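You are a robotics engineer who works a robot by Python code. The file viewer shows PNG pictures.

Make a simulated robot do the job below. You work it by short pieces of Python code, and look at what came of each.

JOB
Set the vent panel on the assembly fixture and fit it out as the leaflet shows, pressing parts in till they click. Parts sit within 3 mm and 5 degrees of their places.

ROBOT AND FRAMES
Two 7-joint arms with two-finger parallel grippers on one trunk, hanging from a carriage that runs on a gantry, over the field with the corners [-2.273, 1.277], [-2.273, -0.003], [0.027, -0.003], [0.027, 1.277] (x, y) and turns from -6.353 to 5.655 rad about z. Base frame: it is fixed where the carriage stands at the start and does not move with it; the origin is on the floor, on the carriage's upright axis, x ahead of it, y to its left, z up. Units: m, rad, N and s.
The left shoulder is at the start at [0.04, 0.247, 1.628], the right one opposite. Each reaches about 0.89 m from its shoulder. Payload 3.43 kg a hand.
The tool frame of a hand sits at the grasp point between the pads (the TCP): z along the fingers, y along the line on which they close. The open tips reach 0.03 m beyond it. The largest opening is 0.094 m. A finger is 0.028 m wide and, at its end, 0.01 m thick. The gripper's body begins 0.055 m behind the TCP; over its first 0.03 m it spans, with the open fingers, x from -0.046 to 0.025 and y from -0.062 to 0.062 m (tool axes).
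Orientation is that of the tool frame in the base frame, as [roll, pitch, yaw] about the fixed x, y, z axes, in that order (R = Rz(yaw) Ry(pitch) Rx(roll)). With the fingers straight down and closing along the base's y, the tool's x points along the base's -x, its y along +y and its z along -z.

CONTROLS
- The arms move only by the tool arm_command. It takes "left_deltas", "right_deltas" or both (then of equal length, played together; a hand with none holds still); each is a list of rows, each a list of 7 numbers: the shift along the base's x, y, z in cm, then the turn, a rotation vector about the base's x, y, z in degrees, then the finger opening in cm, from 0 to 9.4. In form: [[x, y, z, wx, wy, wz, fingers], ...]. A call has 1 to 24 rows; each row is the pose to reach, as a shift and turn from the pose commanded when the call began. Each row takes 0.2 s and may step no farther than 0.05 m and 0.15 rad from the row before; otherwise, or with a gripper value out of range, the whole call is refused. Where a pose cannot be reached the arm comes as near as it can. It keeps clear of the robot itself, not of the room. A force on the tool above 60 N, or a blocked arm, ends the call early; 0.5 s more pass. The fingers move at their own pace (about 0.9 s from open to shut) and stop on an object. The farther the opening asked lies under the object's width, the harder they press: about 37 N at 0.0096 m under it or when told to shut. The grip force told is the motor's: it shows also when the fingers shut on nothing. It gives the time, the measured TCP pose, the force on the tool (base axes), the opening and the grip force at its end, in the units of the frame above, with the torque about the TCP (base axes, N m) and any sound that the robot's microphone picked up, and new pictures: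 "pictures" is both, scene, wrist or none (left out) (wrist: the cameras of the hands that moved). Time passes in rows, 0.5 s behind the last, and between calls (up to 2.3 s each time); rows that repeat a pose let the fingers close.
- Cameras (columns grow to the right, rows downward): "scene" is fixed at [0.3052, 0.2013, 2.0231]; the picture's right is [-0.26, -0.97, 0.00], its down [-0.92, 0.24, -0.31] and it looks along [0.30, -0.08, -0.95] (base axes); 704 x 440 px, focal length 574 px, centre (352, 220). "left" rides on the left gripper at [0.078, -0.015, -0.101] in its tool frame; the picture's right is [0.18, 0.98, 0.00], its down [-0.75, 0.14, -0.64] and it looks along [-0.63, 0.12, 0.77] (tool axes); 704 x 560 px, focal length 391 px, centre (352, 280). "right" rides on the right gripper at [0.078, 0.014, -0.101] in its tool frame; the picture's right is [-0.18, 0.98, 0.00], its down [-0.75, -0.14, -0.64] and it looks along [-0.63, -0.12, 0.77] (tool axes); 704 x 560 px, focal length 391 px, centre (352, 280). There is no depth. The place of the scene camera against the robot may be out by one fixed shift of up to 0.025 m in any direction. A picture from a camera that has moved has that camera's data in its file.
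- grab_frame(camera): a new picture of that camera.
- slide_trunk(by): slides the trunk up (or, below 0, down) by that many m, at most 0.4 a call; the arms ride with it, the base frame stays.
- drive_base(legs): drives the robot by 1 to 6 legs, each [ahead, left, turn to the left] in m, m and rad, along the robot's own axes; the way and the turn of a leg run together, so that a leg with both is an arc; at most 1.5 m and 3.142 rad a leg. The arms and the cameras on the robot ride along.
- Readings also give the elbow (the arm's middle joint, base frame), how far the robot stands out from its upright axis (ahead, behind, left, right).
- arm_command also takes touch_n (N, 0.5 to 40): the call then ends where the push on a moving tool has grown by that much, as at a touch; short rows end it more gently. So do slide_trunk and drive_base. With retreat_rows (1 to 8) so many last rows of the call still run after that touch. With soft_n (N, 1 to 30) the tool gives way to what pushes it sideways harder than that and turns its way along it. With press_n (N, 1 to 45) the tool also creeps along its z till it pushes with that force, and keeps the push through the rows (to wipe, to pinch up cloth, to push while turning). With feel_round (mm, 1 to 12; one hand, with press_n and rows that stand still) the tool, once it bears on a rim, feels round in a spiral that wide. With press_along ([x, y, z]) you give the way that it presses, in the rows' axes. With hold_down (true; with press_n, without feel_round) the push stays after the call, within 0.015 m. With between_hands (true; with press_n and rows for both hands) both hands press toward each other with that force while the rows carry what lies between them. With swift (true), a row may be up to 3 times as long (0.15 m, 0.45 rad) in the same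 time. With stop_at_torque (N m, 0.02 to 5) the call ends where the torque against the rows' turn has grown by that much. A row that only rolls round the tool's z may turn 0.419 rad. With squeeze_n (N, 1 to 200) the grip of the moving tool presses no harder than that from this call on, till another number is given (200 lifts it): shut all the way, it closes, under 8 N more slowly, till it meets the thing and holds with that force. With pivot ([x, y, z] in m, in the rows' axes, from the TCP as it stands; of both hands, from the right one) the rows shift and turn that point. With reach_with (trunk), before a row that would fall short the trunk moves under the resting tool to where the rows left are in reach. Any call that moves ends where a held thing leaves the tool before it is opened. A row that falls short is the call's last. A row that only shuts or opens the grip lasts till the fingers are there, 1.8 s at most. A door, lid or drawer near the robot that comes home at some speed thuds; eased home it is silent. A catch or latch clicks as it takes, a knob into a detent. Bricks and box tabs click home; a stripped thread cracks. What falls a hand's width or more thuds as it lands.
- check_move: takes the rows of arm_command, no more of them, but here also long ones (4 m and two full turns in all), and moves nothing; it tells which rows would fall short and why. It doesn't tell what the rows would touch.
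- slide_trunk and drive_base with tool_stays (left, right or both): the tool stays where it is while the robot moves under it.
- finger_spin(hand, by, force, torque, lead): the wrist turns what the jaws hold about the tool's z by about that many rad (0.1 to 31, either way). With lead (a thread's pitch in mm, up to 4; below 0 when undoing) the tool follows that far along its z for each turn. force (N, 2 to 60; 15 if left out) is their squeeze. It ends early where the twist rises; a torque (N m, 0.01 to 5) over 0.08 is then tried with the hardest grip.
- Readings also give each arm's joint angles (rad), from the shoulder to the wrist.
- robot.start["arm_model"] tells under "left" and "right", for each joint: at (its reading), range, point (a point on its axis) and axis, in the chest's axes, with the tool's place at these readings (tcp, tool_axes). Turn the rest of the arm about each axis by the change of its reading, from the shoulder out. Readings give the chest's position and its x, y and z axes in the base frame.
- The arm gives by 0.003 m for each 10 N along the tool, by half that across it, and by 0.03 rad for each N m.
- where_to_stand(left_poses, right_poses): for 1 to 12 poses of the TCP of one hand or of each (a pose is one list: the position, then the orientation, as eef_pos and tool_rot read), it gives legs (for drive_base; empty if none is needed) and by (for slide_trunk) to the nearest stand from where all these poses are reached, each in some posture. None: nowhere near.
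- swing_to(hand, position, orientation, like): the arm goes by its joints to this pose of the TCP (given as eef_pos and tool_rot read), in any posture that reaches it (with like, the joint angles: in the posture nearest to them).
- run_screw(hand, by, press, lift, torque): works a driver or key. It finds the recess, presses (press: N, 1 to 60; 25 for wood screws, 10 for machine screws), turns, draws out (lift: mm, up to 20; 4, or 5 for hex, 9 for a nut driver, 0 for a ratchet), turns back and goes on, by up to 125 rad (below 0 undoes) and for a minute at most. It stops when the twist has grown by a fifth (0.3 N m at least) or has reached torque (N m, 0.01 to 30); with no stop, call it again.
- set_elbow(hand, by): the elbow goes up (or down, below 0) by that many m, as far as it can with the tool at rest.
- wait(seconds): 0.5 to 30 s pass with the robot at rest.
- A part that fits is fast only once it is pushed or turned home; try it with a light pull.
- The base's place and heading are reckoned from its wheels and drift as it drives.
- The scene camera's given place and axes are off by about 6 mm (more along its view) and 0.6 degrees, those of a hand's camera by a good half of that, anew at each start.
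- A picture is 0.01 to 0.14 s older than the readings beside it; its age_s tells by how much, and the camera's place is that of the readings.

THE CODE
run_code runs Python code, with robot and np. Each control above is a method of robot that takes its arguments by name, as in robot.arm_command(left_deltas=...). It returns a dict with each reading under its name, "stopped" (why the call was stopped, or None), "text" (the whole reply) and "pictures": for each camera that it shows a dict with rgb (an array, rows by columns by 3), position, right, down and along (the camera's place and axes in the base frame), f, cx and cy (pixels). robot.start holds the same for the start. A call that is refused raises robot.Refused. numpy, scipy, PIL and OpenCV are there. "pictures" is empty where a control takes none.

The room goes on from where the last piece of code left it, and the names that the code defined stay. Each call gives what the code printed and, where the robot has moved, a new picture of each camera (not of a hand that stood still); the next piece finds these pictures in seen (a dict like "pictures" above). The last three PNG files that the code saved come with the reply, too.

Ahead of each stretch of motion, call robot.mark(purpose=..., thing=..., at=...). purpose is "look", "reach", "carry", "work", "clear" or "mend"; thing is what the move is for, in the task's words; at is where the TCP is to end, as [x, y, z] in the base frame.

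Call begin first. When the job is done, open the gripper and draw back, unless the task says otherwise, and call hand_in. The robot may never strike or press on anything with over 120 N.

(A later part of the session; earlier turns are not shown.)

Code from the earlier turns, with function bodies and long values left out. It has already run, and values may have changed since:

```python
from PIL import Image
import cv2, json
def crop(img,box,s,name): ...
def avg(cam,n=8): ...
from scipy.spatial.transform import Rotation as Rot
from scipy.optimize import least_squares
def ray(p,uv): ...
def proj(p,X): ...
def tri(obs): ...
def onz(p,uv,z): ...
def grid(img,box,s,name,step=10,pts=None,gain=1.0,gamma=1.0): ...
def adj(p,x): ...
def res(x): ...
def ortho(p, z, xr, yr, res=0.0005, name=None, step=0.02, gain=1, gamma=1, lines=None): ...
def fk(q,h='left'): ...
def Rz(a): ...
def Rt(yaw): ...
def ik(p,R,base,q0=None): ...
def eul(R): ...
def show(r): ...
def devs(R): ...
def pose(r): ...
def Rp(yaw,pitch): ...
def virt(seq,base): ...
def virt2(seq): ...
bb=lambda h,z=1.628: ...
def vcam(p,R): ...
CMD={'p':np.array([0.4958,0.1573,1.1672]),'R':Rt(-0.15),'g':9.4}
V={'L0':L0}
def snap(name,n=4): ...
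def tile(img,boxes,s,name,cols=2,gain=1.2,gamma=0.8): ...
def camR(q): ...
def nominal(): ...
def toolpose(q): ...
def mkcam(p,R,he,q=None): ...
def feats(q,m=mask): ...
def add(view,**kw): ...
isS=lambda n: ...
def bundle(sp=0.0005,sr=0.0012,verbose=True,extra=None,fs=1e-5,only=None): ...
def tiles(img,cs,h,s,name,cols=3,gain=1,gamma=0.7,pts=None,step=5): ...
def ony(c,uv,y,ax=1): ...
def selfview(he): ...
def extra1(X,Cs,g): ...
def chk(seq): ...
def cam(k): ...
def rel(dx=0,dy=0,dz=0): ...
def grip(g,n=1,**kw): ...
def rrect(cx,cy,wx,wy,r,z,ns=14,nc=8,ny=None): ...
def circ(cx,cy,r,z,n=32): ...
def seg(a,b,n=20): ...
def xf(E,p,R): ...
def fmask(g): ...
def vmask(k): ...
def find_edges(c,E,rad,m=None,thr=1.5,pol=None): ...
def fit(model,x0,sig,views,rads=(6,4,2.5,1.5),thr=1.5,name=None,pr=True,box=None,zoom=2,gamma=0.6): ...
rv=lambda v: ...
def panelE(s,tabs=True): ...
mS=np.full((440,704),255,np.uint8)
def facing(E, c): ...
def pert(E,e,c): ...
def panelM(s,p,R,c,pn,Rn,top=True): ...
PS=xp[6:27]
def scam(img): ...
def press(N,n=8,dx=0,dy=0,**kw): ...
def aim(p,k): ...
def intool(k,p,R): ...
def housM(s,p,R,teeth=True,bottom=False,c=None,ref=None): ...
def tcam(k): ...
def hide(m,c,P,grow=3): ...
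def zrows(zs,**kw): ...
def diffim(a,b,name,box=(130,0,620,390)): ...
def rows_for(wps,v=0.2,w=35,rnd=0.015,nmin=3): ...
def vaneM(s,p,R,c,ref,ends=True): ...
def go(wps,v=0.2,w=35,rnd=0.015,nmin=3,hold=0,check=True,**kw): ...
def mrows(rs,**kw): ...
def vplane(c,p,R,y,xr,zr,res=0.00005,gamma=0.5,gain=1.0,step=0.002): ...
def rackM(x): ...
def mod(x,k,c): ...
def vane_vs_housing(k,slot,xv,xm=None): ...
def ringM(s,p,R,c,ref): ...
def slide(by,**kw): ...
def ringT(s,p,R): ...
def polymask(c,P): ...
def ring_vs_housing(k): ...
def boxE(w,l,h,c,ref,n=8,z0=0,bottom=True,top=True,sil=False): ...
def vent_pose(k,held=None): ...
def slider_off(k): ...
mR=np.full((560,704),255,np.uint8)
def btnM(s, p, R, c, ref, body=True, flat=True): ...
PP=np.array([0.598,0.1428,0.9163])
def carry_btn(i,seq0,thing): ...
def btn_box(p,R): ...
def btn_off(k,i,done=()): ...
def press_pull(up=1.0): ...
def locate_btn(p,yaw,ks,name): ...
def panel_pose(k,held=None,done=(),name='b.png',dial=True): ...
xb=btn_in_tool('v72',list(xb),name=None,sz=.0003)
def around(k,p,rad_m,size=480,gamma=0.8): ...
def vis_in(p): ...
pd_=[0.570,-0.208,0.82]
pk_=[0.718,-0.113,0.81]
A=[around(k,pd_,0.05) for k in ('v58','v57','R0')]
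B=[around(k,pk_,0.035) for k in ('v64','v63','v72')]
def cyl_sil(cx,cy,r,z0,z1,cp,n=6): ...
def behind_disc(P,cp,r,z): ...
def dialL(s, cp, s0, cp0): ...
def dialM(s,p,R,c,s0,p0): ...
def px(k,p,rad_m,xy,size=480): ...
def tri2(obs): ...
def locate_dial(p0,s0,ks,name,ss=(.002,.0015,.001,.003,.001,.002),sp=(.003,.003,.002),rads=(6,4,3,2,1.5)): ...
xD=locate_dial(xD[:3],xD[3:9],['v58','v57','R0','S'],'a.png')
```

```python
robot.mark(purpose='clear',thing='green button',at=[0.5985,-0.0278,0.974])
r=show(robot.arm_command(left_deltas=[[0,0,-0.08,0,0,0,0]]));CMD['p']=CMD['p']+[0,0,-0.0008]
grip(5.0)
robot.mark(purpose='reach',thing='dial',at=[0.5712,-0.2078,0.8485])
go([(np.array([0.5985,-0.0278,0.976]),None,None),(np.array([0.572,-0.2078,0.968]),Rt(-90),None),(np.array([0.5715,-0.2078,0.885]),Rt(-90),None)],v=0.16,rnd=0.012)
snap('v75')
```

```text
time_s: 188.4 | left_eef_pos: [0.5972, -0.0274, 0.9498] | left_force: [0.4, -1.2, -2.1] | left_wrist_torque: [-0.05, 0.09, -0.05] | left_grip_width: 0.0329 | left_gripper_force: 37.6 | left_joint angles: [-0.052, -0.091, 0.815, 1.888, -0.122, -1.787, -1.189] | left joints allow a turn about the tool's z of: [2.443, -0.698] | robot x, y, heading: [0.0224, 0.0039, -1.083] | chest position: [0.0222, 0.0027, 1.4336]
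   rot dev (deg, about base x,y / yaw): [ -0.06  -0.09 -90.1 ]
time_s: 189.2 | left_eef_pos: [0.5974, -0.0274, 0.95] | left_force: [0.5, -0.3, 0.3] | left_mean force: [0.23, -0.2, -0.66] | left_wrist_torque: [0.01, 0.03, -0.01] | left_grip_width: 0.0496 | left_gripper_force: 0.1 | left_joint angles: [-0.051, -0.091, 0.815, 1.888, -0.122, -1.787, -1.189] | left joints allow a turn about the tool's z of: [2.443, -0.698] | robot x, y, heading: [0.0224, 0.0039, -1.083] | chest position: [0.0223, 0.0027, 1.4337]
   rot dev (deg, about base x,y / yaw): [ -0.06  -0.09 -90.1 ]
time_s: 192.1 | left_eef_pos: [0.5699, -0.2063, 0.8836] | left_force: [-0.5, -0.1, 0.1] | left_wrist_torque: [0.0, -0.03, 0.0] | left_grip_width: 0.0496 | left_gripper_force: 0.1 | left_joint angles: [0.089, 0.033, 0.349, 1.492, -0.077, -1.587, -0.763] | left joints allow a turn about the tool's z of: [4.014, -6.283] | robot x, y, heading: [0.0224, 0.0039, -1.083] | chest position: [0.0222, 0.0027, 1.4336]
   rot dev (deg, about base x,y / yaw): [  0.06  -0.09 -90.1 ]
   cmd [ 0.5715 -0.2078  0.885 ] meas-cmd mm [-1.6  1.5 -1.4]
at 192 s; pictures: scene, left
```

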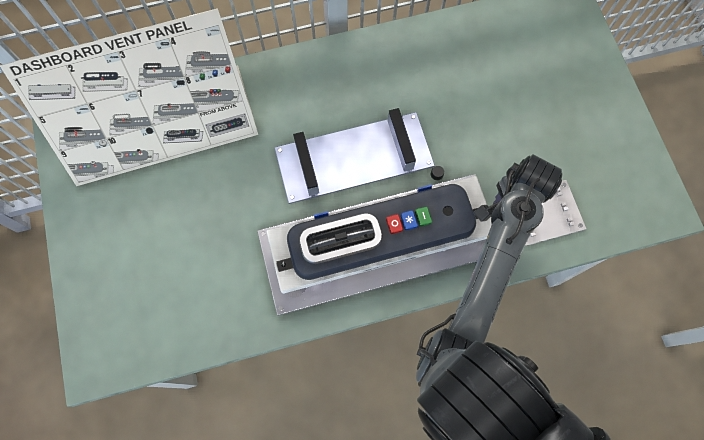

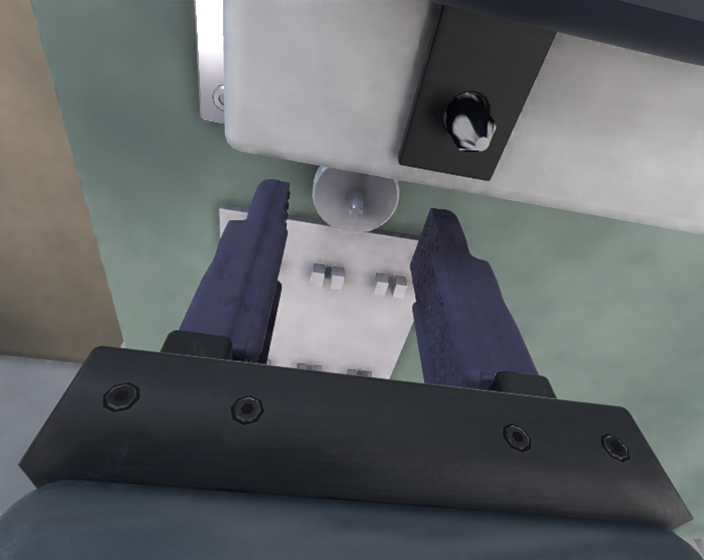

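```python
c=cam('v75');m=vmask('v75').copy()
cv2.fillConvexPoly(m,np.array([[0,0],[704,0],[704,238],[230,155],[0,115]],np.int32),0)
s0=xD[3:9].copy();p0=xD[:3].copy()
x1=fit(lambda x,k,c:dialM(s0,x[:3],np.eye(3),c,s0,p0),p0,[.003,.003,.0007],{'v75':(c,m)},rads=(5,3,2,1.5),name='a.png',gamma=.9)
print('plate end',onz(c,np.array([300,162]),0.89),onz(c,np.array([600,214]),0.89))
print('tab end',onz(c,np.array([400,164]),0.894),onz(c,np.array([490,180]),0.894))
print('pin foot',onz(c,np.array([466,115]),0.894))
for z in (0.905,0.91,0.915,0.92):print('pin tip',onz(c,np.array([480,143]),z))
print('panel end',onz(c,np.array([600,38]),0.905),onz(c,np.array([600,5]),0.9163))
print(c['position'],c['tp'])
```

```text
v75 n 57 med|r| 0.25;
 x [ 571.6 -207.8  824.6] 
 sd [0.09 0.32 0.47]
plate end [ 0.5496 -0.1676  0.89  ] [ 0.6273 -0.1671  0.89  ]
tab end [ 0.572  -0.1621  0.894 ] [ 0.5936 -0.1619  0.894 ]
pin foot [ 0.5827 -0.1492  0.894 ]
pin tip [ 0.5835 -0.1508  0.905 ]
pin tip [ 0.5815 -0.1493  0.91  ]
pin tip [ 0.5796 -0.1477  0.915 ]
pin tip [ 0.5776 -0.1462  0.92  ]
panel end [ 0.5958 -0.1311  0.905 ] [ 0.5873 -0.1273  0.9163]
[ 0.5544 -0.1283  0.9783] [ 0.5703 -0.2062  0.883 ]
at 192 s; pictures: a.png
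```

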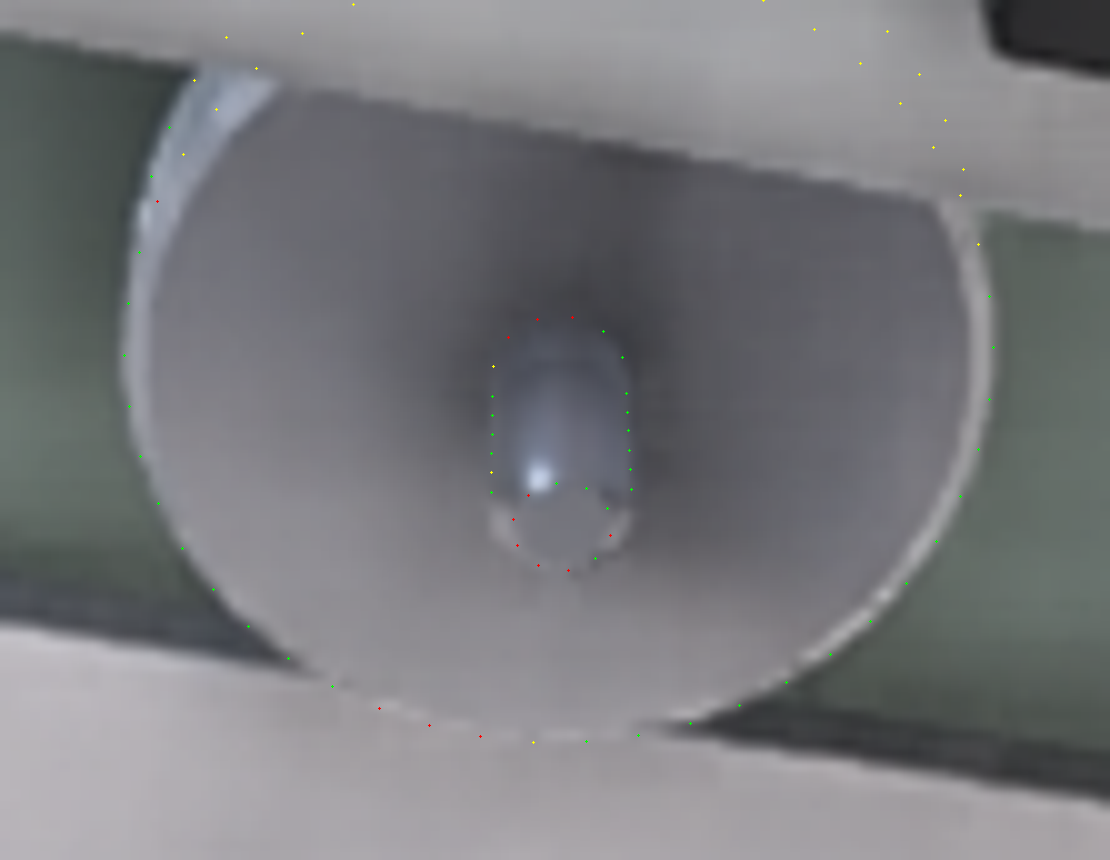

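```python
r=go([(np.array([0.5717,-0.2085,0.8498]),None,None)],v=0.05,rnd=0,touch_n=4)
print(r['stopped'])
snap('v76');c=cam('v76');print(c['tp'])
if not r['stopped'] and 0.8478<c['tp'][2]<0.8505 and abs(c['tp'][0]-0.5711)<0.0015:
    r=grip(0);snap('v77')
```

```text
time_s: 194.1 | left_eef_pos: [0.5716, -0.207, 0.8489] | left_force: [0.1, -0.5, 0.0] | left_wrist_torque: [0.0, 0.02, 0.02] | left_grip_width: 0.0496 | left_gripper_force: 0.0 | left_joint angles: [0.103, 0.045, 0.339, 1.372, -0.075, -1.485, -0.756] | left joints allow a turn about the tool's z of: [4.189, -6.283] | robot x, y, heading: [0.0224, 0.0039, -1.083] | chest position: [0.0223, 0.0027, 1.4336]
   rot dev (deg, about base x,y / yaw): [  0.06  -0.09 -90.1 ]
   cmd [ 0.5717 -0.2085  0.8498] meas-cmd mm [-0.1  1.5 -0.9]
None
[ 0.5718 -0.2069  0.8478]
time_s: 195.3 | left_eef_pos: [0.5717, -0.2071, 0.8489] | left_force: [-0.5, -0.5, 0.2] | left_mean force: [-0.17, -0.16, 0.3] | left_wrist_torque: [0.0, 0.01, 0.02] | left_grip_width: 0.0363 | left_gripper_force: 37.1 | left_joint angles: [0.105, 0.045, 0.339, 1.372, -0.075, -1.485, -0.754] | left joints allow a turn about the tool's z of: [4.189, -6.283] | robot x, y, heading: [0.0224, 0.0039, -1.083] | chest position: [0.0223, 0.0027, 1.4336]
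   rot dev (deg, about base x,y / yaw): [ -0.06  -0.09 -90.1 ]
at 195 s; pictures: scene, left
```

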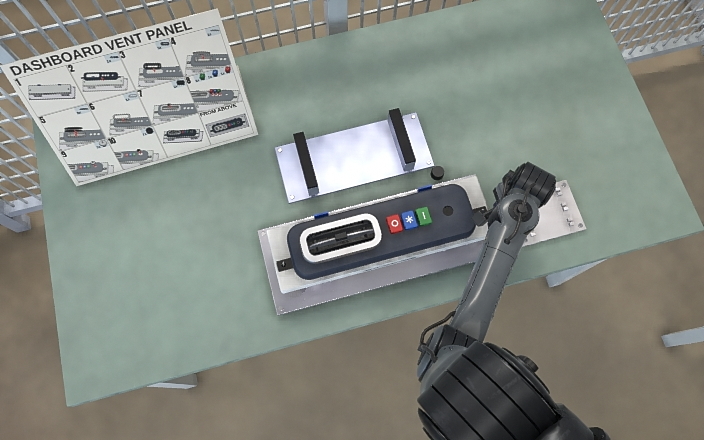

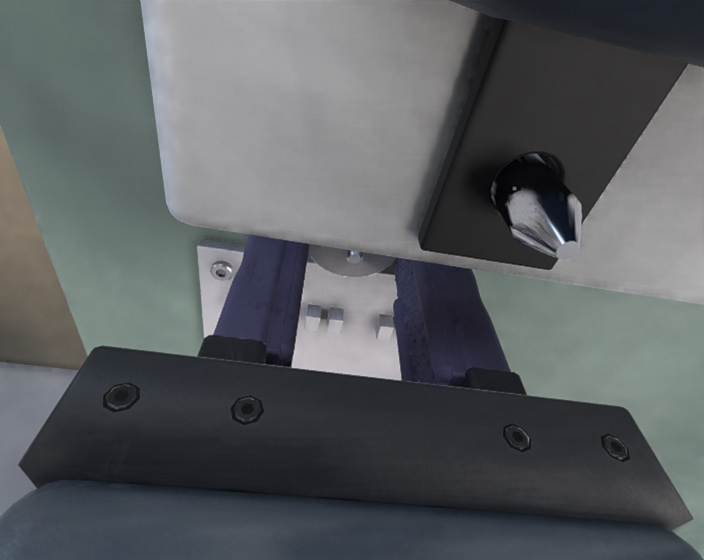

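```python
xd=np.array([0.0004,-0.0009,-0.0232,0,0,0])
hole=PP+[0,PS[12],0];print(hole,PS[13])
tgt=hole-[0,xd[1],0];zh=PP[2]+0.0243-xd[2]+0.007
robot.mark(purpose='carry',thing='dial',at=[tgt[0],tgt[1],PP[2]+0.0073-xd[2]])
r=go([(np.array([0.572,-0.2085,0.982]),None,None),(np.array([tgt[0],tgt[1]-0.004,zh+0.014]),None,None),(np.array([tgt[0],tgt[1],zh]),None,None)],v=0.15,rnd=0.012)
snap('v78')
```

```text
[ 0.598  -0.0805  0.9163] 0.010290048073714244
time_s: 198.2 | left_eef_pos: [0.5954, -0.0789, 0.9685] | left_force: [1.2, 0.5, -0.4] | left_wrist_torque: [0.01, 0.01, 0.02] | left_grip_width: 0.0363 | left_gripper_force: 37.6 | left_joint angles: [-0.019, -0.044, 0.674, 1.878, -0.091, -1.836, -1.075] | left joints allow a turn about the tool's z of: [2.443, -0.524] | robot x, y, heading: [0.0224, 0.0039, -1.083] | chest position: [0.0222, 0.0027, 1.4339]
   rot dev (deg, about base x,y / yaw): [ -0.06  -0.09 -90.1 ]
   cmd [ 0.598  -0.0796  0.9708] meas-cmd mm [-2.6  0.7 -2.3]
at 198 s; pictures: scene, left
```

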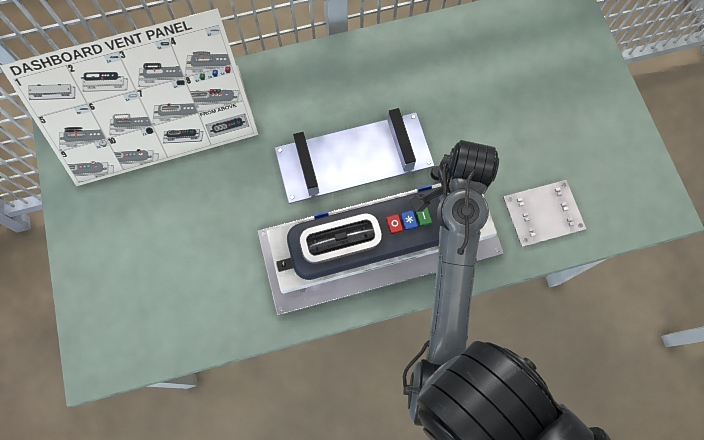

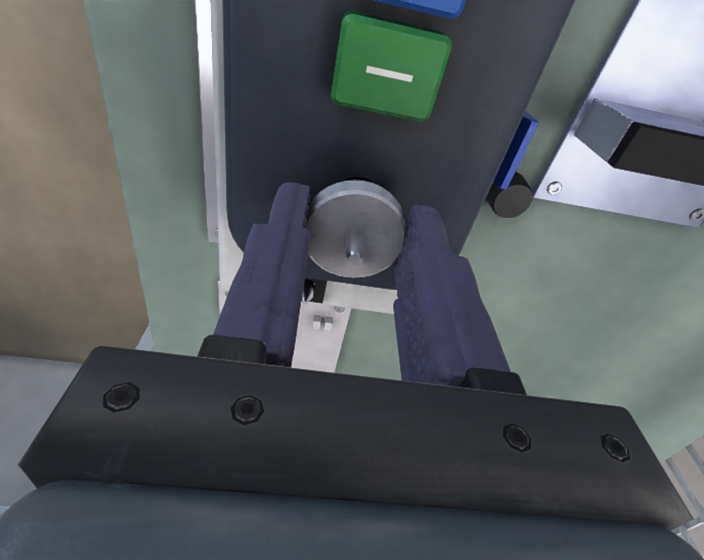

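```python
DS=xD[3:9].copy()
def dial_in_tool(k,x0,name='a.png',sz=.0008):
    p0=np.array(x0[:3]);s=DS.copy();s0=DS.copy();s0[2]=0.004;s0[3]=0.003 # stub hidden
    return fit(lambda x,k_,c:dialM(s0,x[:3],rv(x[3:6]),c,s0,p0),x0,[.003,.003,sz,.03,.01,1e-5],{k:(tcam(k),vmask(k))},rads=(6,4,2.5,1.5),name=name,gamma=0.8)
xd=dial_in_tool('v78',list(xd))
# hole in the panel frame, from the pictures where it is in view
def hole_fit(k,xp,name=None):
    c=cam(k);R=rv(xp[3:6])
    return fit(lambda x,k_,c_:xf(circ(x[0],x[1],x[2],0,48),xp[:3],R),[0,PS[12],0.0105],[.002,.002,.001],{k:(c,vmask(k))},rads=(3,2,1.5),name=name,thr=1.0)
for k in ('v72','v73'):
    xp=panel_pose(k,btn_box(xb[:3],rv(xb[3:])),(0,1),name=None,dial=False);hole_fit(k,xp,'c.png')
def dial_pts(xd): return xf(np.vstack([circ(0,0,DS[0],0,16),circ(0,0,DS[0],-DS[1],16)]),xd[:3],rv(xd[3:]))[:,:3]
def dial_off(k,name='b.png'):
    x=panel_pose(k,dial_pts(xd),(0,1,2),name=name);c=cam(k);B=c['tR']@Rt(-90).T;R=rv(x[3:6])
    d=R.T@(c['tp']+B@(xd[:3]+rv(xd[3:])@[0,0,-.0243])-x[:3])-[0,PS[12],0];print('stub bottom minus hole mm',(d*1000).round(2),Rot.from_matrix(R.T@B@rv(xd[3:])).as_rotvec(degrees=True).round(2));return d*1000
dial_off('v78')
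```

```text
v78 n 72 med|r| 0.1;
 x [  0.1   0.3 -23.2  -5.    0.9  -0. ] 
 sd [0.06 0.18 0.32 6.38 5.91 0.01]
  v72 n 144 med|r| 0.38;
 x [597.7 143.  916.2   1.   -0.3  -1.4] 
 sd [0.2  0.07 0.27 1.35 1.6  1.54]
  v72 n 48 med|r| 0.09;
 x [   0.1 -222.3   10.7] 
 sd [0.08 0.08 0.06]
  v73 n 107 med|r| 0.19;
 x [596.6 143.7 917.8   2.3  -4.7   0.6] 
 sd [0.15 0.06 0.27 1.78 1.38 1.12]
  v73 n 48 med|r| 0.07;
 x [   1.2 -221.1   10.5] 
 sd [0.07 0.08 0.05]
  v78 n 131 med|r| 0.37;
 x [597.2 143.9 916.4   1.8  -1.3   0.4] 
 sd [0.25 0.04 0.35 1.66 1.56 1.4 ]
stub bottom minus hole mm [-1.26  1.11  4.56] [-0.39  0.05 -0.14]
at 198 s; pictures: a.png, c.png, b.png
```

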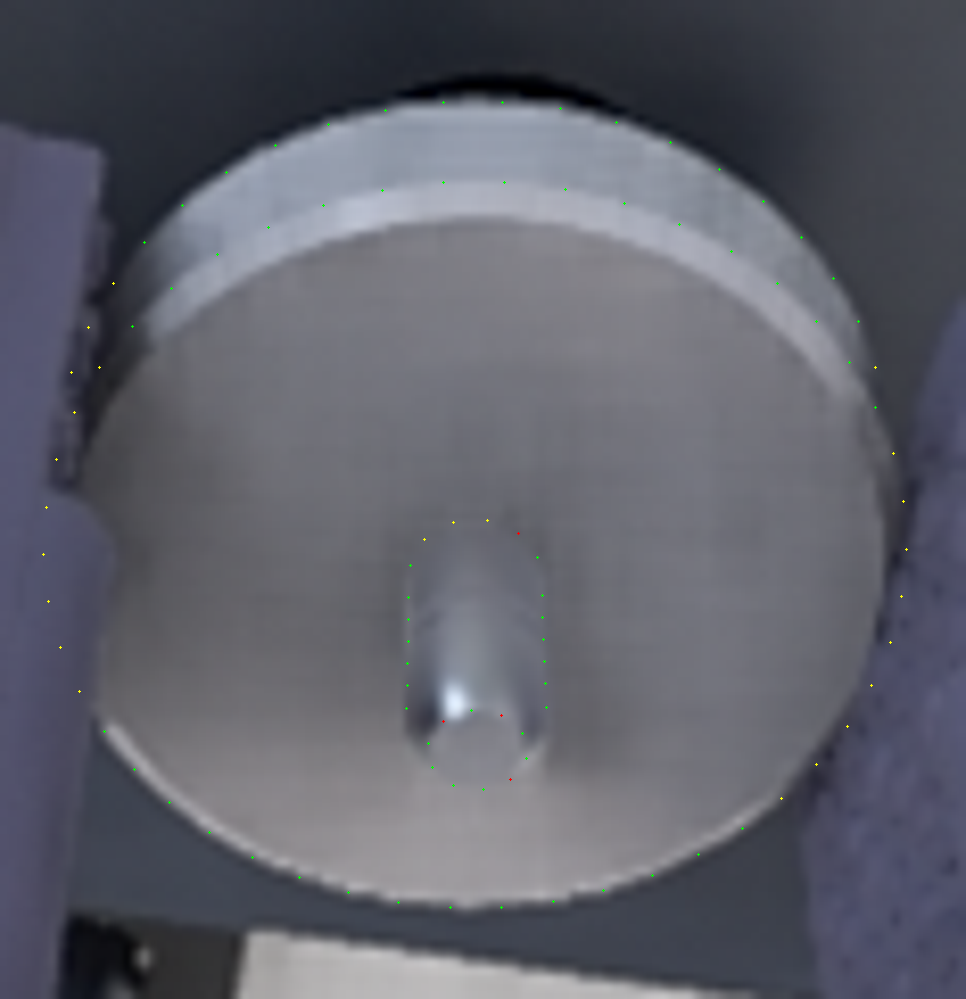

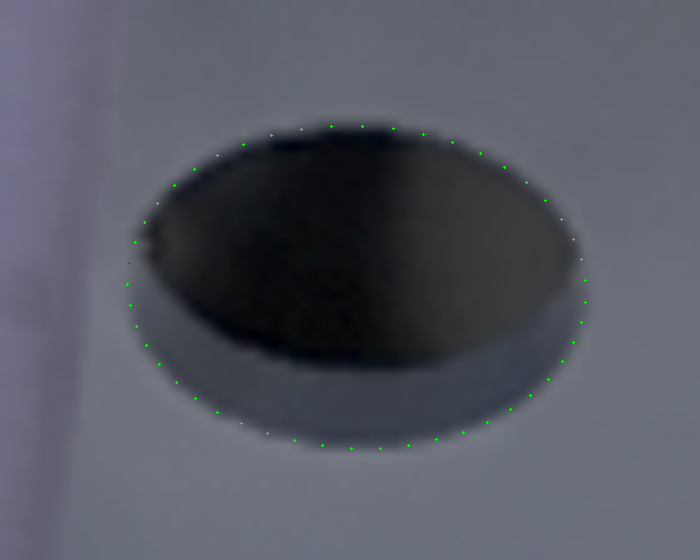

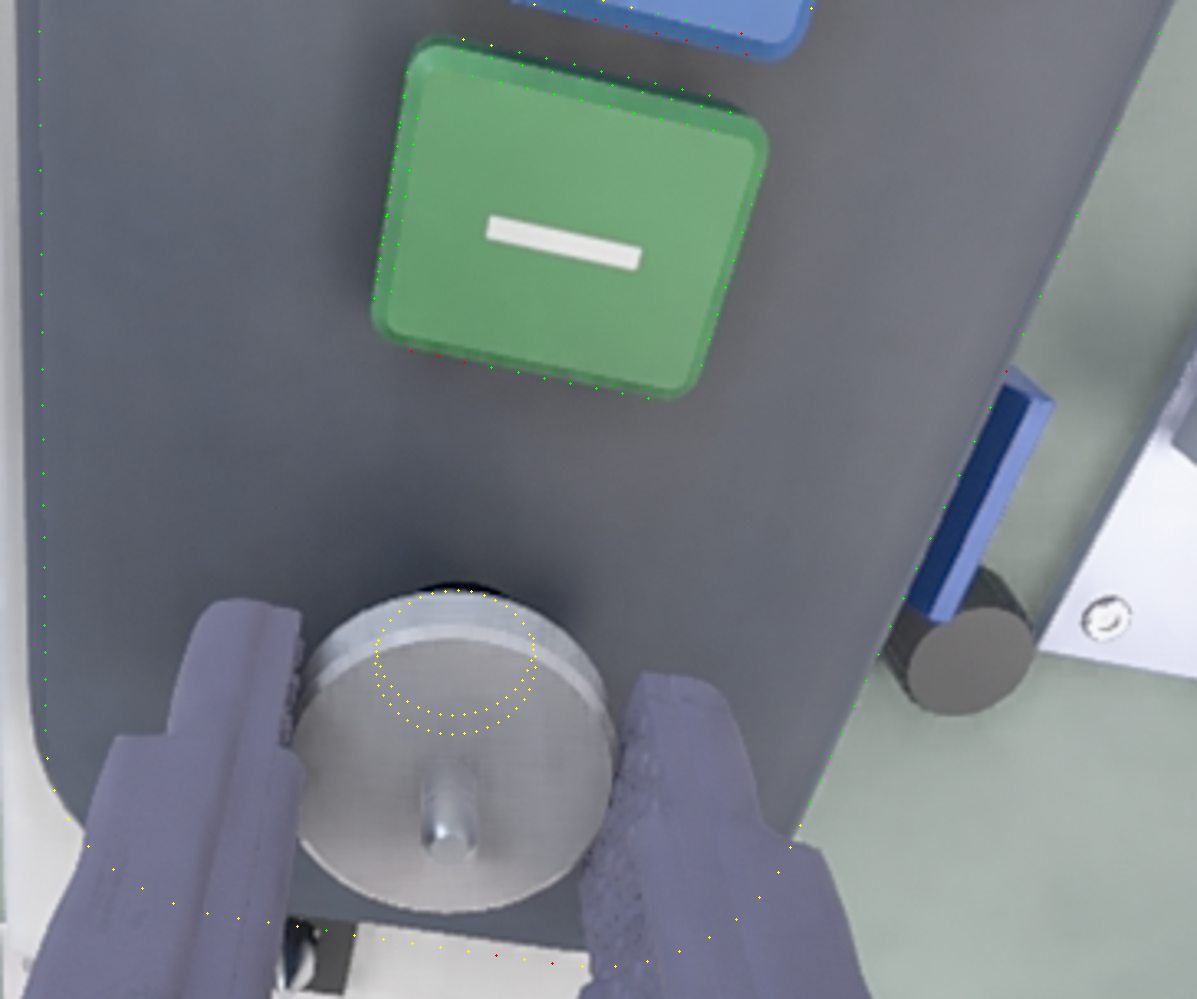

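```python
PS[12]=-0.2224;PS[13]=0.0106
robot.mark(purpose='work',thing='dial',at=list(rel(0.3,-0.3,-23.5)))
r=go([(rel(0.3,-0.3,-2.5),None,None),(rel(0.3,-0.3,-24.5),None,None)],v=0.016,rnd=0,touch_n=5)
print(r['stopped'],'snap' in r['text'])
snap('v79');xd=dial_in_tool('v79',list(xd),name=None);d=dial_off('v79')
```

```text
time_s: 200.6 | left_eef_pos: [0.5982, -0.0786, 0.9485] | left_force: [0.1, 0.2, 0.6] | left_wrist_torque: [0.01, -0.01, -0.02] | left_grip_width: 0.0363 | left_gripper_force: 37.0 | left_joint angles: [-0.024, -0.042, 0.672, 1.826, -0.093, -1.782, -1.07] | left joints allow a turn about the tool's z of: [2.618, -0.698] | robot x, y, heading: [0.0224, 0.0039, -1.083] | chest position: [0.0223, 0.0027, 1.4338] | heard: snap | stopped in row 10 (left hand): the force on the tool changed by as much as was asked; the commanded pose now lies on the row's line, as far along as the tool got
   rot dev (deg, about base x,y / yaw): [  0.06  -0.09 -90.1 ]
   cmd [ 0.5983 -0.0799  0.9485] meas-cmd mm [-0.1  1.3  0. ]
stopped in row 10 (left hand): the force on the tool changed by as much as was asked; the commanded pose now lies on the row's line, as far along as the tool got True
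  v79 n 74 med|r| 0.13;
 x [  0.1   0.2 -23.5  -5.9   1.3  -0. ] 
 sd [0.06 0.18 0.32 6.31 6.25 0.01]
  v79 n 110 med|r| 0.31;
 x [597.1 143.7 918.5   1.5  -3.8   1.2] 
 sd [0.25 0.04 0.32 1.54 1.53 1.33]
stub bottom minus hole mm [  1.32  -0.19 -18.37] [-0.34  0.25 -0.18]
at 201 s; pictures: scene, left, b.png
```

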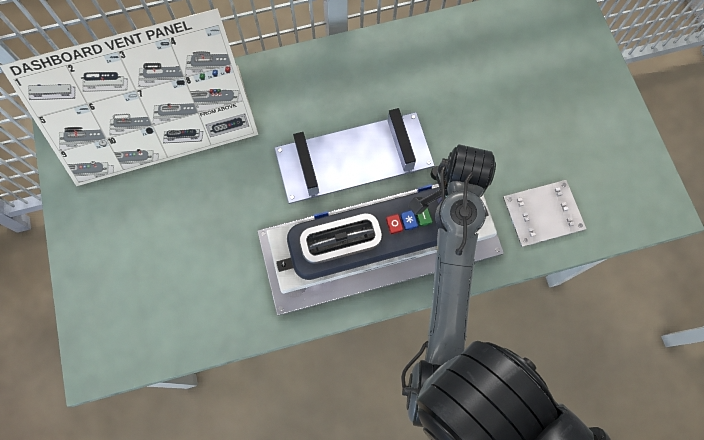

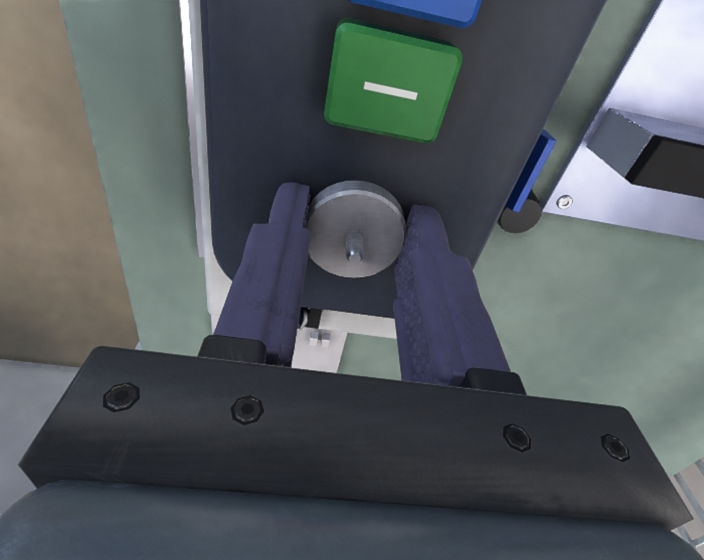

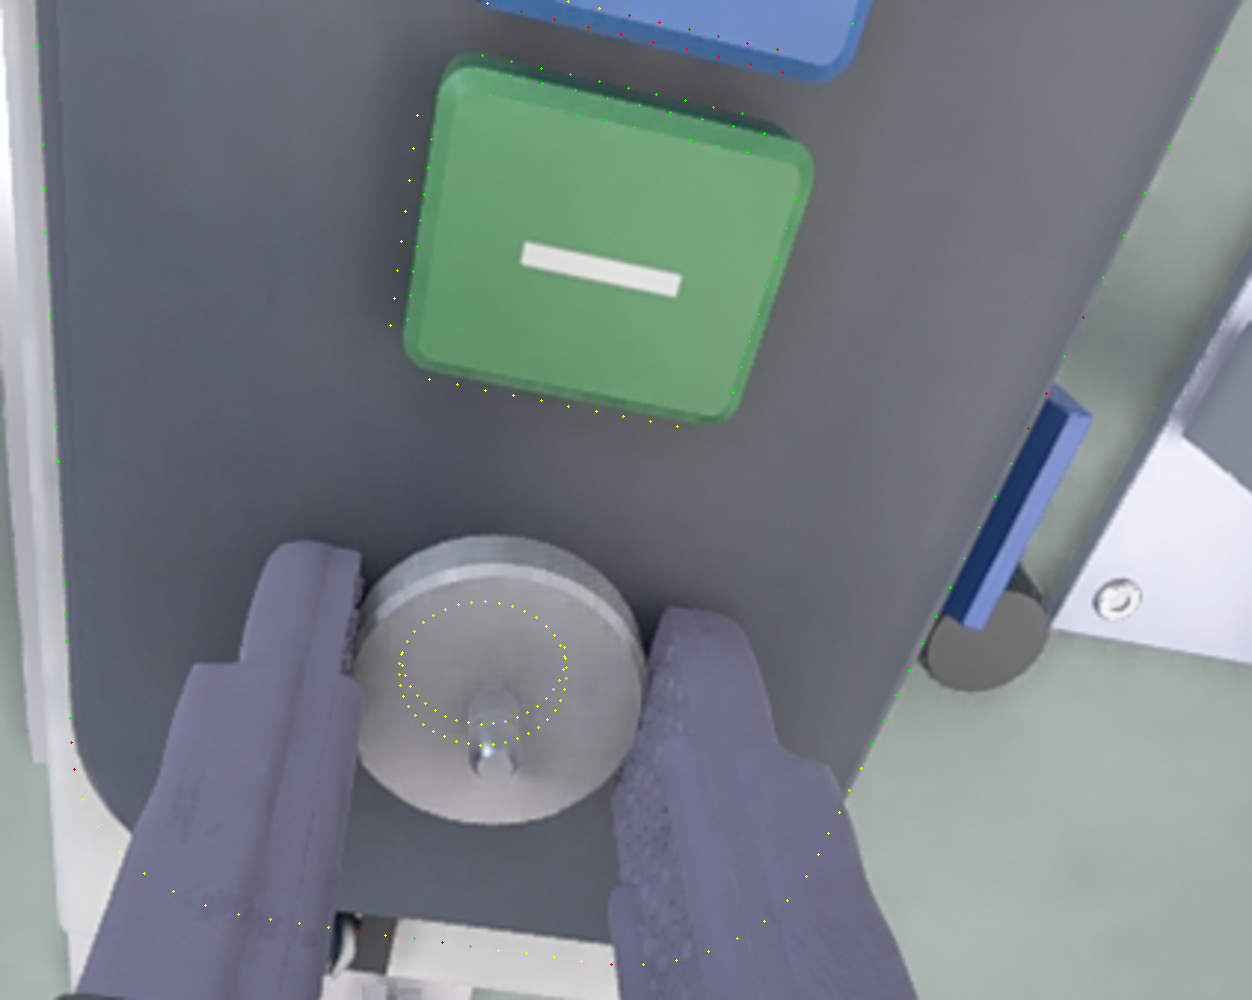

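```python
r=press_pull(1.6)
snap('v80');d=dial_off('v80',name=None)
def knobM(s,p,R,c,s0,p0,bottom=True):
    cp=R.T@(c['position']-p);cp0=c['position']-p0
    rt,rb,h=s
    lo=circ(0,0,rb,-h,48)[facing(circ(0,0,s0[1],-s0[2],48),{'position':cp0})]
    return xf(np.vstack([circ(0,0,rt,0,48)]+([lo] if bottom else [])),p,R)
def locate_knob(p0,s0,ks,name,ss=(.002,.002,.003),sp=(.003,.003,.003),rads=(8,6,4,3,2,1.5),masks={}):
    views={k:(cam(k),masks.get(k,vmask(k) if k in V else (mS if k=='S' else mR))) for k in ks};p0=np.array(p0);s0=np.array(s0)
    return fit(lambda x,k,c:pert(knobM(x[3:6],x[:3],np.eye(3),c,s0,p0,k not in('v78','S')),x[6+6*ks.index(k):12+6*ks.index(k)],c),[*p0,*s0]+[0]*6*len(ks),list(sp)+list(ss)+([.0005]*3+[.0012]*3)*len(ks),views,rads=rads,name=name,gamma=0.6)
pd_=pk_
P,e=tri2([('v64',px('v64',pk_,.035,(269,732-480))),('v63',px('v63',pk_,.035,(751-480,732-480))),('v78',np.array([513,200.5]))]);print(P,e)
xK=locate_knob(P,[.0135,.0135,P[2]-0.7995],['v64','v63','v78','S'],None)
xK=locate_knob(xK[:3],xK[3:6],['v64','v63','v78','S'],'a.png',rads=(4,3,2,1.5))
```

```text
time_s: 201.9 | left_eef_pos: [0.598, -0.0788, 0.9492] | left_force: [-0.3, -0.3, -2.7] | left_mean force: [-0.68, 0.39, -2.66] | left_wrist_torque: [-0.06, 0.04, 0.01] | left_grip_width: 0.0363 | left_gripper_force: 37.1 | left_joint angles: [-0.021, -0.042, 0.674, 1.826, -0.093, -1.785, -1.073] | left joints allow a turn about the tool's z of: [2.618, -0.698] | robot x, y, heading: [0.0224, 0.0039, -1.083] | chest position: [0.022, 0.0028, 1.4338]
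   rot dev (deg, about base x,y / yaw): [ -0.06   0.03 -90.1 ]
   cmd [ 0.5983 -0.0799  0.9501]
  v80 n 113 med|r| 0.36;
 x [598.5 144.1 917.5   1.3   0.   -0.8] 
 sd [0.32 0.04 0.34 1.7  1.48 1.85]
stub bottom minus hole mm [  0.07   0.04 -16.08] [-0.4   0.11 -0.05]
[ 0.7181 -0.1113  0.8151] [ 0.7  0.1 -0.9 -0.3  0.4  0. ]
  v64 n 67 med|r| 0.15;  v63 n 68 med|r| 0.16;  v78 n 47 med|r| 0.12;  S n 48 med|r| 0.12;
 x [ 718.5 -112.1  816.2   13.    14.9   17.9    0.1   -0.4    0.3   -0.1    0.1   -0.1    0.3    0.5   -0.2    0.4   -0.    -0.    -0.3   -0.    -0.2    0.1
    0.6   -0.2   -0.    -0.1    0.    -0.7   -0.    -0.2] 
 sd [0.39 0.39 0.66 0.06 0.1  0.23 0.34 0.38 0.39 1.14 1.14 1.18 0.35 0.38 0.4  1.13 1.13 1.18 0.39 0.47 0.45 1.14 1.06 1.16 0.48 0.48 0.5  0.64 0.56 1.12]
  v64 n 67 med|r| 0.15;  v63 n 68 med|r| 0.16;  v78 n 47 med|r| 0.12;  S n 48 med|r| 0.12;
 x [ 718.5 -112.1  816.2   13.    14.9   17.9    0.    -0.4    0.3   -0.1    0.1   -0.1    0.3    0.5   -0.2    0.4   -0.    -0.    -0.3    0.    -0.2    0.1
    0.6   -0.2   -0.    -0.1    0.    -0.7   -0.    -0.2] 
 sd [0.39 0.39 0.66 0.06 0.1  0.23 0.34 0.38 0.39 1.14 1.14 1.18 0.35 0.38 0.4  1.13 1.13 1.18 0.39 0.47 0.45 1.14 1.06 1.16 0.48 0.48 0.5  0.64 0.56 1.12]
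at 202 s; pictures: scene, a.png
```

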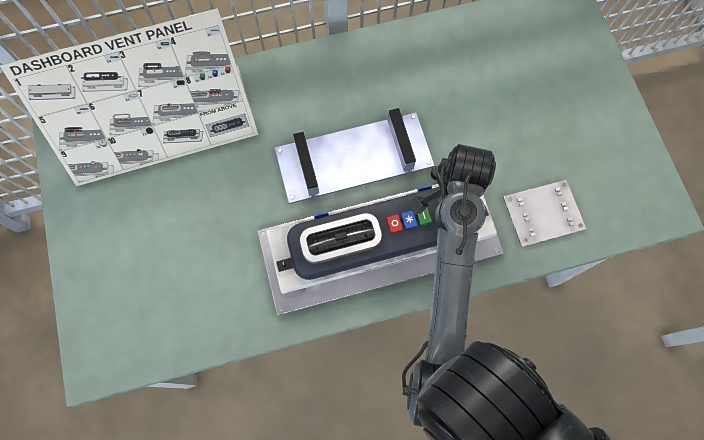

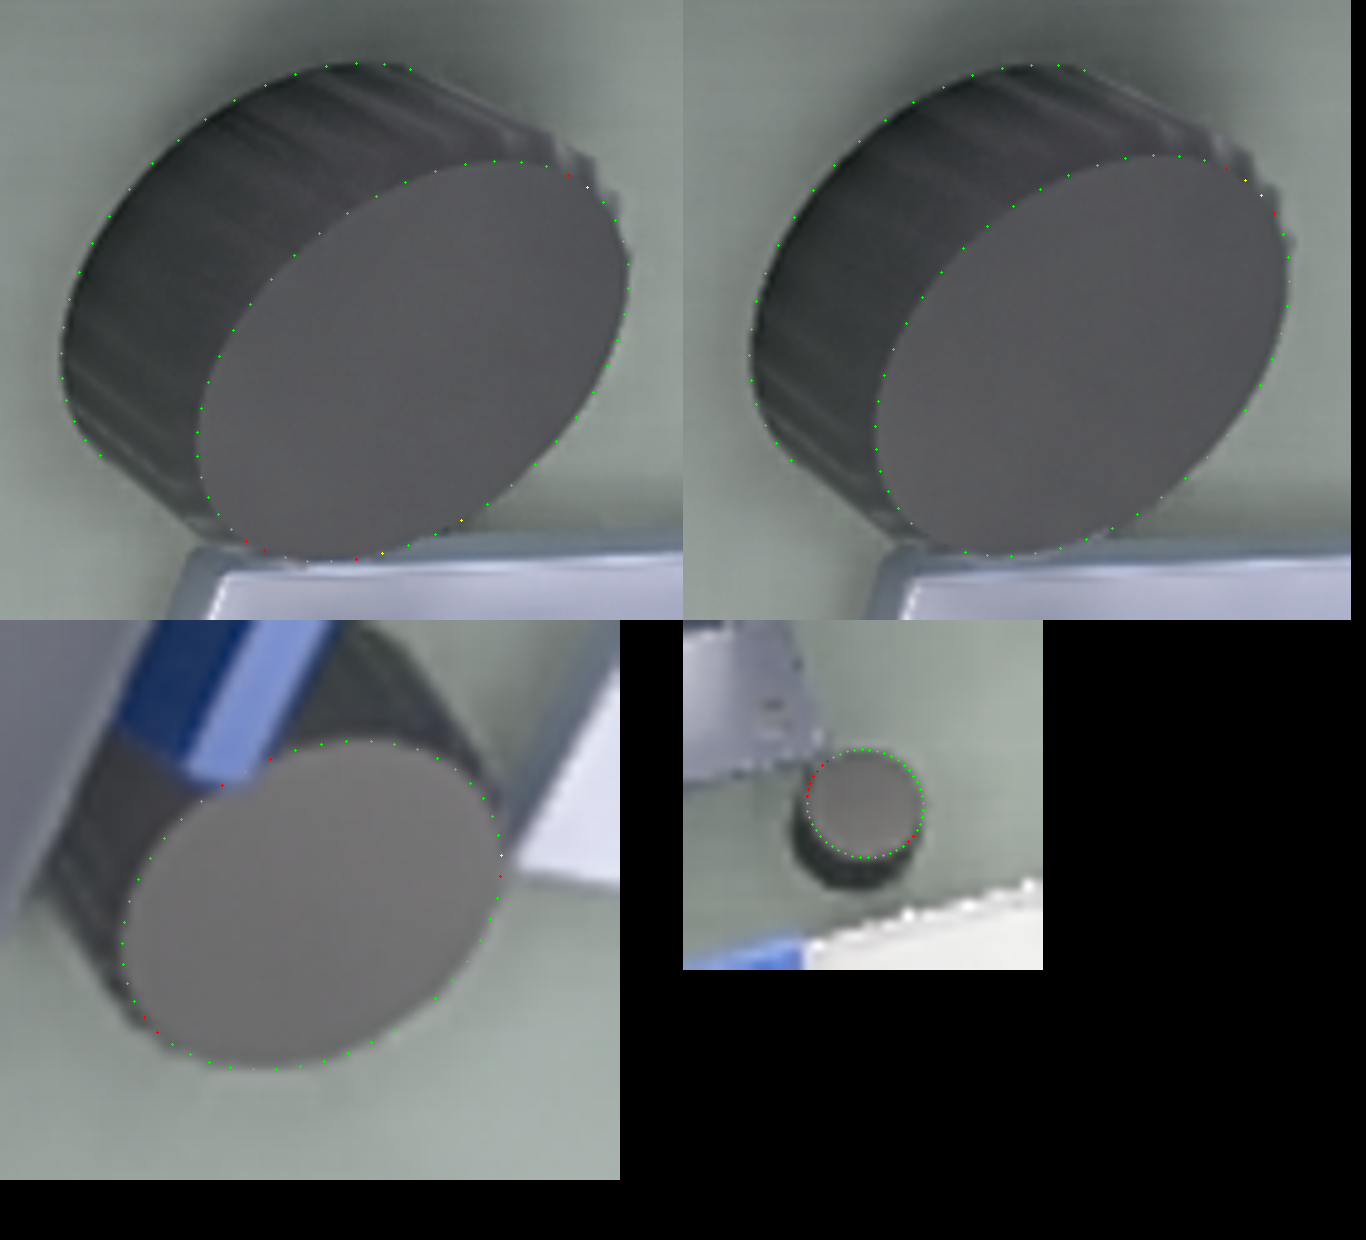

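```python
pd_=[0.655,-0.06,0.91]
A=[around(k,pd_,0.04) for k in ('v78','v72','S')]
Image.fromarray(np.hstack(A)).save('a.png')
cS=cam('S')
print('plate far edge',onz(cS,np.array([455,180.5]),0.89),onz(cS,np.array([474,175.5]),0.89))
c=cam('v78');print('stand corner',onz(c,np.array([534,197]),0.806))
print(tri2([('v78',np.array([609,164.])),('v72',np.array([560,238.]))]))
print(chk([(np.array([0.5983,-0.08,0.98]),Rt(-90)),(np.array([0.7185,-0.112,0.975]),Rt(-170)),(np.array([0.7185,-0.112,0.875]),Rt(-179)),(np.array([0.7185,-0.112,0.835]),Rt(-179)),(np.array([0.7185,-0.112,0.99]),Rt(-179)),(np.array([0.598,-0.08,0.995]),Rt(-179)),(np.array([0.598,-0.08,0.955]),Rt(-179))]))
```

```text
plate far edge [ 0.6636 -0.1208  0.89  ] [ 0.6637 -0.1627  0.89  ]
stand corner [ 0.7367 -0.1099  0.806 ]
(array([ 0.7407, -0.0633,  0.8527]), array([ 0.9,  0.6, -1.1, -0.7]))
every row is in reach
at 202 s; pictures: scene, a.png
```

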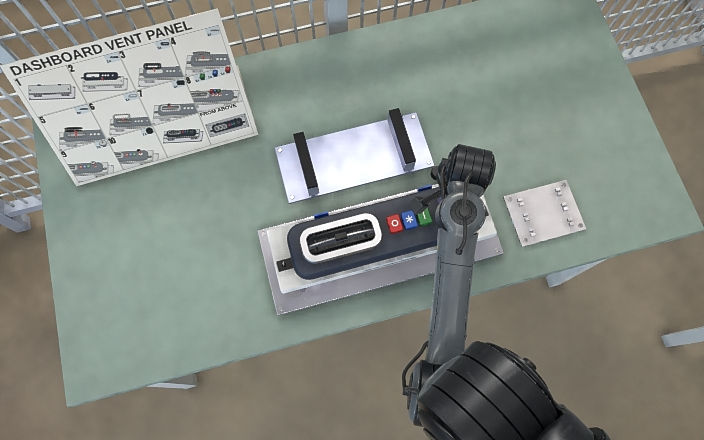

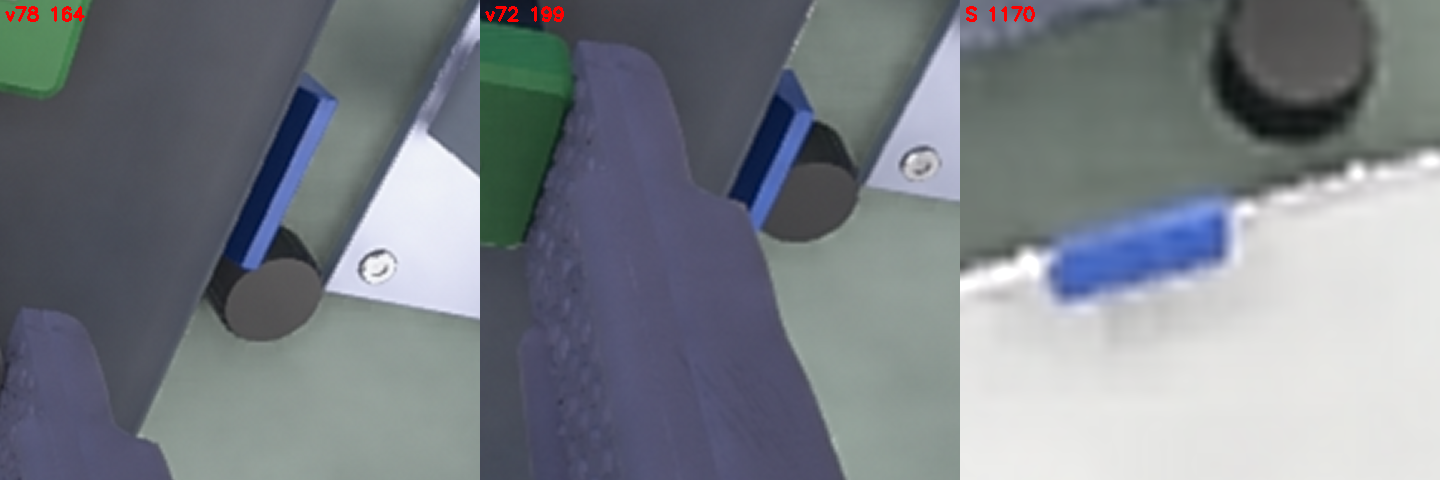

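```python
robot.mark(purpose='clear',thing='dial',at=[0.5983,-0.0799,0.976])
r=show(robot.arm_command(left_deltas=[[0,0,-0.07,0,0,0,0]]));CMD['p']=CMD['p']+[0,0,-0.0007]
grip(4.7)
snap('v81')
robot.mark(purpose='reach',thing='knob',at=[0.7185,-0.1121,0.836])
go([(np.array([0.5983,-0.0799,0.980]),None,None),(np.array([0.7205,-0.112,0.972]),Rt(-165),None),(np.array([0.7205,-0.112,0.93]),Rt(-179.5),None),(np.array([0.7195,-0.112,0.872]),Rt(-179.5),None)],v=0.17,w=42,rnd=0.012)
snap('v82')
```

```text
time_s: 202.4 | left_eef_pos: [0.5983, -0.0786, 0.9485] | left_force: [0.4, 0.1, -2.2] | left_wrist_torque: [0.0, 0.02, -0.01] | left_grip_width: 0.0363 | left_gripper_force: 37.2 | left_joint angles: [-0.024, -0.042, 0.672, 1.826, -0.093, -1.782, -1.07] | left joints allow a turn about the tool's z of: [2.618, -0.698] | robot x, y, heading: [0.0224, 0.0039, -1.083] | chest position: [0.0221, 0.0027, 1.4338]
   rot dev (deg, about base x,y / yaw): [  0.06  -0.09 -90.1 ]
time_s: 203.2 | left_eef_pos: [0.5973, -0.0782, 0.9491] | left_force: [0.9, 0.5, -0.4] | left_mean force: [0.03, -0.08, -1.77] | left_wrist_torque: [-0.02, -0.02, -0.02] | left_grip_width: 0.0471 | left_gripper_force: 0.1 | left_joint angles: [-0.024, -0.042, 0.672, 1.829, -0.093, -1.784, -1.07] | left joints allow a turn about the tool's z of: [2.618, -0.698] | robot x, y, heading: [0.0224, 0.0039, -1.083] | chest position: [0.0223, 0.0027, 1.4339]
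   rot dev (deg, about base x,y / yaw): [  0.06  -0.09 -90.1 ]
time_s: 206.9 | left_eef_pos: [0.7167, -0.1113, 0.8728] | left_force: [0.1, 0.5, -0.7] | left_wrist_torque: [0.04, 0.0, 0.01] | left_grip_width: 0.0471 | left_gripper_force: 0.0 | left_joint angles: [0.251, 0.305, 0.674, 1.084, -0.639, -1.445, -2.14] | left joints allow a turn about the tool's z of: [2.094, -6.283] | robot x, y, heading: [0.0224, 0.0039, -1.083] | chest position: [0.0223, 0.0027, 1.4339]
   rot dev (deg, about base x,y / yaw): [  -0.09    0.11 -179.37]
   cmd [ 0.7195 -0.112   0.872 ] meas-cmd mm [-2.8  0.7  0.8]
at 207 s; pictures: scene, left
```

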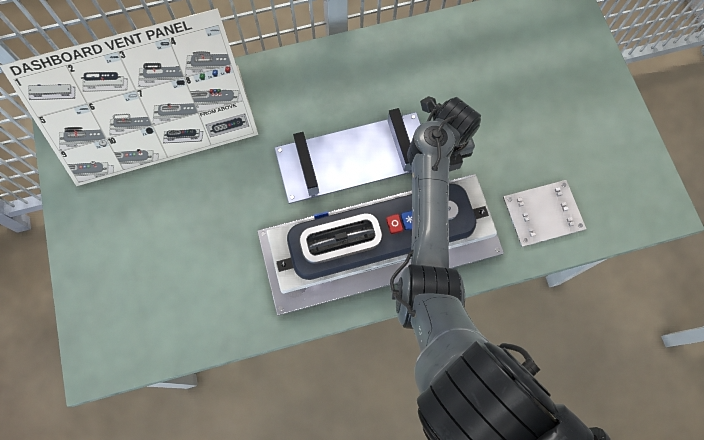

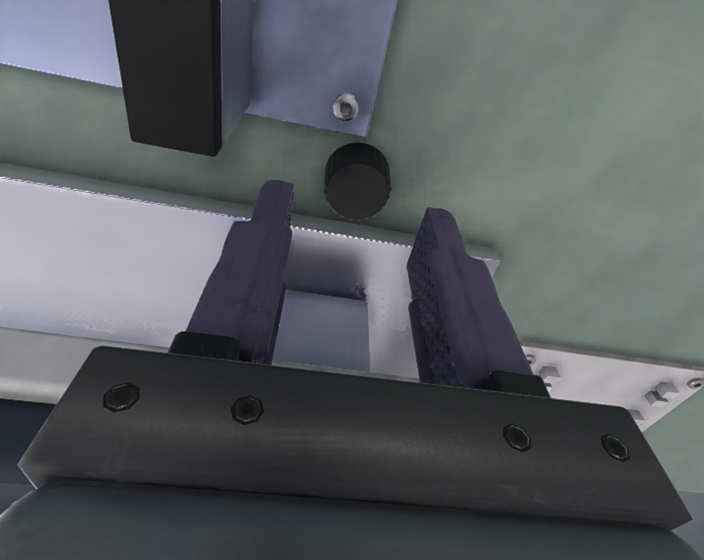

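```python
xK2=locate_knob(xK[:3],xK[3:6],['v82','v64','v63','v78','S'],None,rads=(5,3,2,1.5))
xK3=locate_knob(xK2[:3],xK2[3:6],['v82'],'a.png',ss=(1e-4,)*3,sp=(.003,.003,.0007),rads=(5,3,2,1.5))
print(cam('v82')['tp'])
```

```text
v82 n 64 med|r| 0.09;  v64 n 67 med|r| 0.13;  v63 n 68 med|r| 0.14;  v78 n 47 med|r| 0.11;  S n 48 med|r| 0.12;
 x [ 718.5 -112.2  816.2   13.    14.9   17.8    0.1   -0.2   -0.1   -0.2   -0.2    0.1    0.    -0.3    0.3   -0.     0.1   -0.1    0.3    0.5   -0.1    0.5
   -0.     0.    -0.3    0.1   -0.2    0.2    0.6   -0.2   -0.    -0.1    0.    -0.6    0.    -0.2] 
 sd [0.29 0.3  0.51 0.04 0.08 0.21 0.4  0.33 0.39 1.14 1.14 1.19 0.32 0.35 0.36 1.13 1.13 1.18 0.32 0.35 0.37 1.12 1.13 1.18 0.39 0.4  0.45 1.09 1.06 1.15 0.48
 0.48 0.5  0.6  0.55 1.12]
  v82 n 64 med|r| 0.08;
 x [ 718.6 -112.5  816.2   13.    15.    17.8    0.    -0.    -0.     0.    -0.1    0. ] 
 sd [0.6  0.54 0.57 0.06 0.08 0.1  0.49 0.49 0.45 1.18 1.19 1.2 ]
[ 0.7176 -0.1108  0.8727]
at 207 s; pictures: a.png
```

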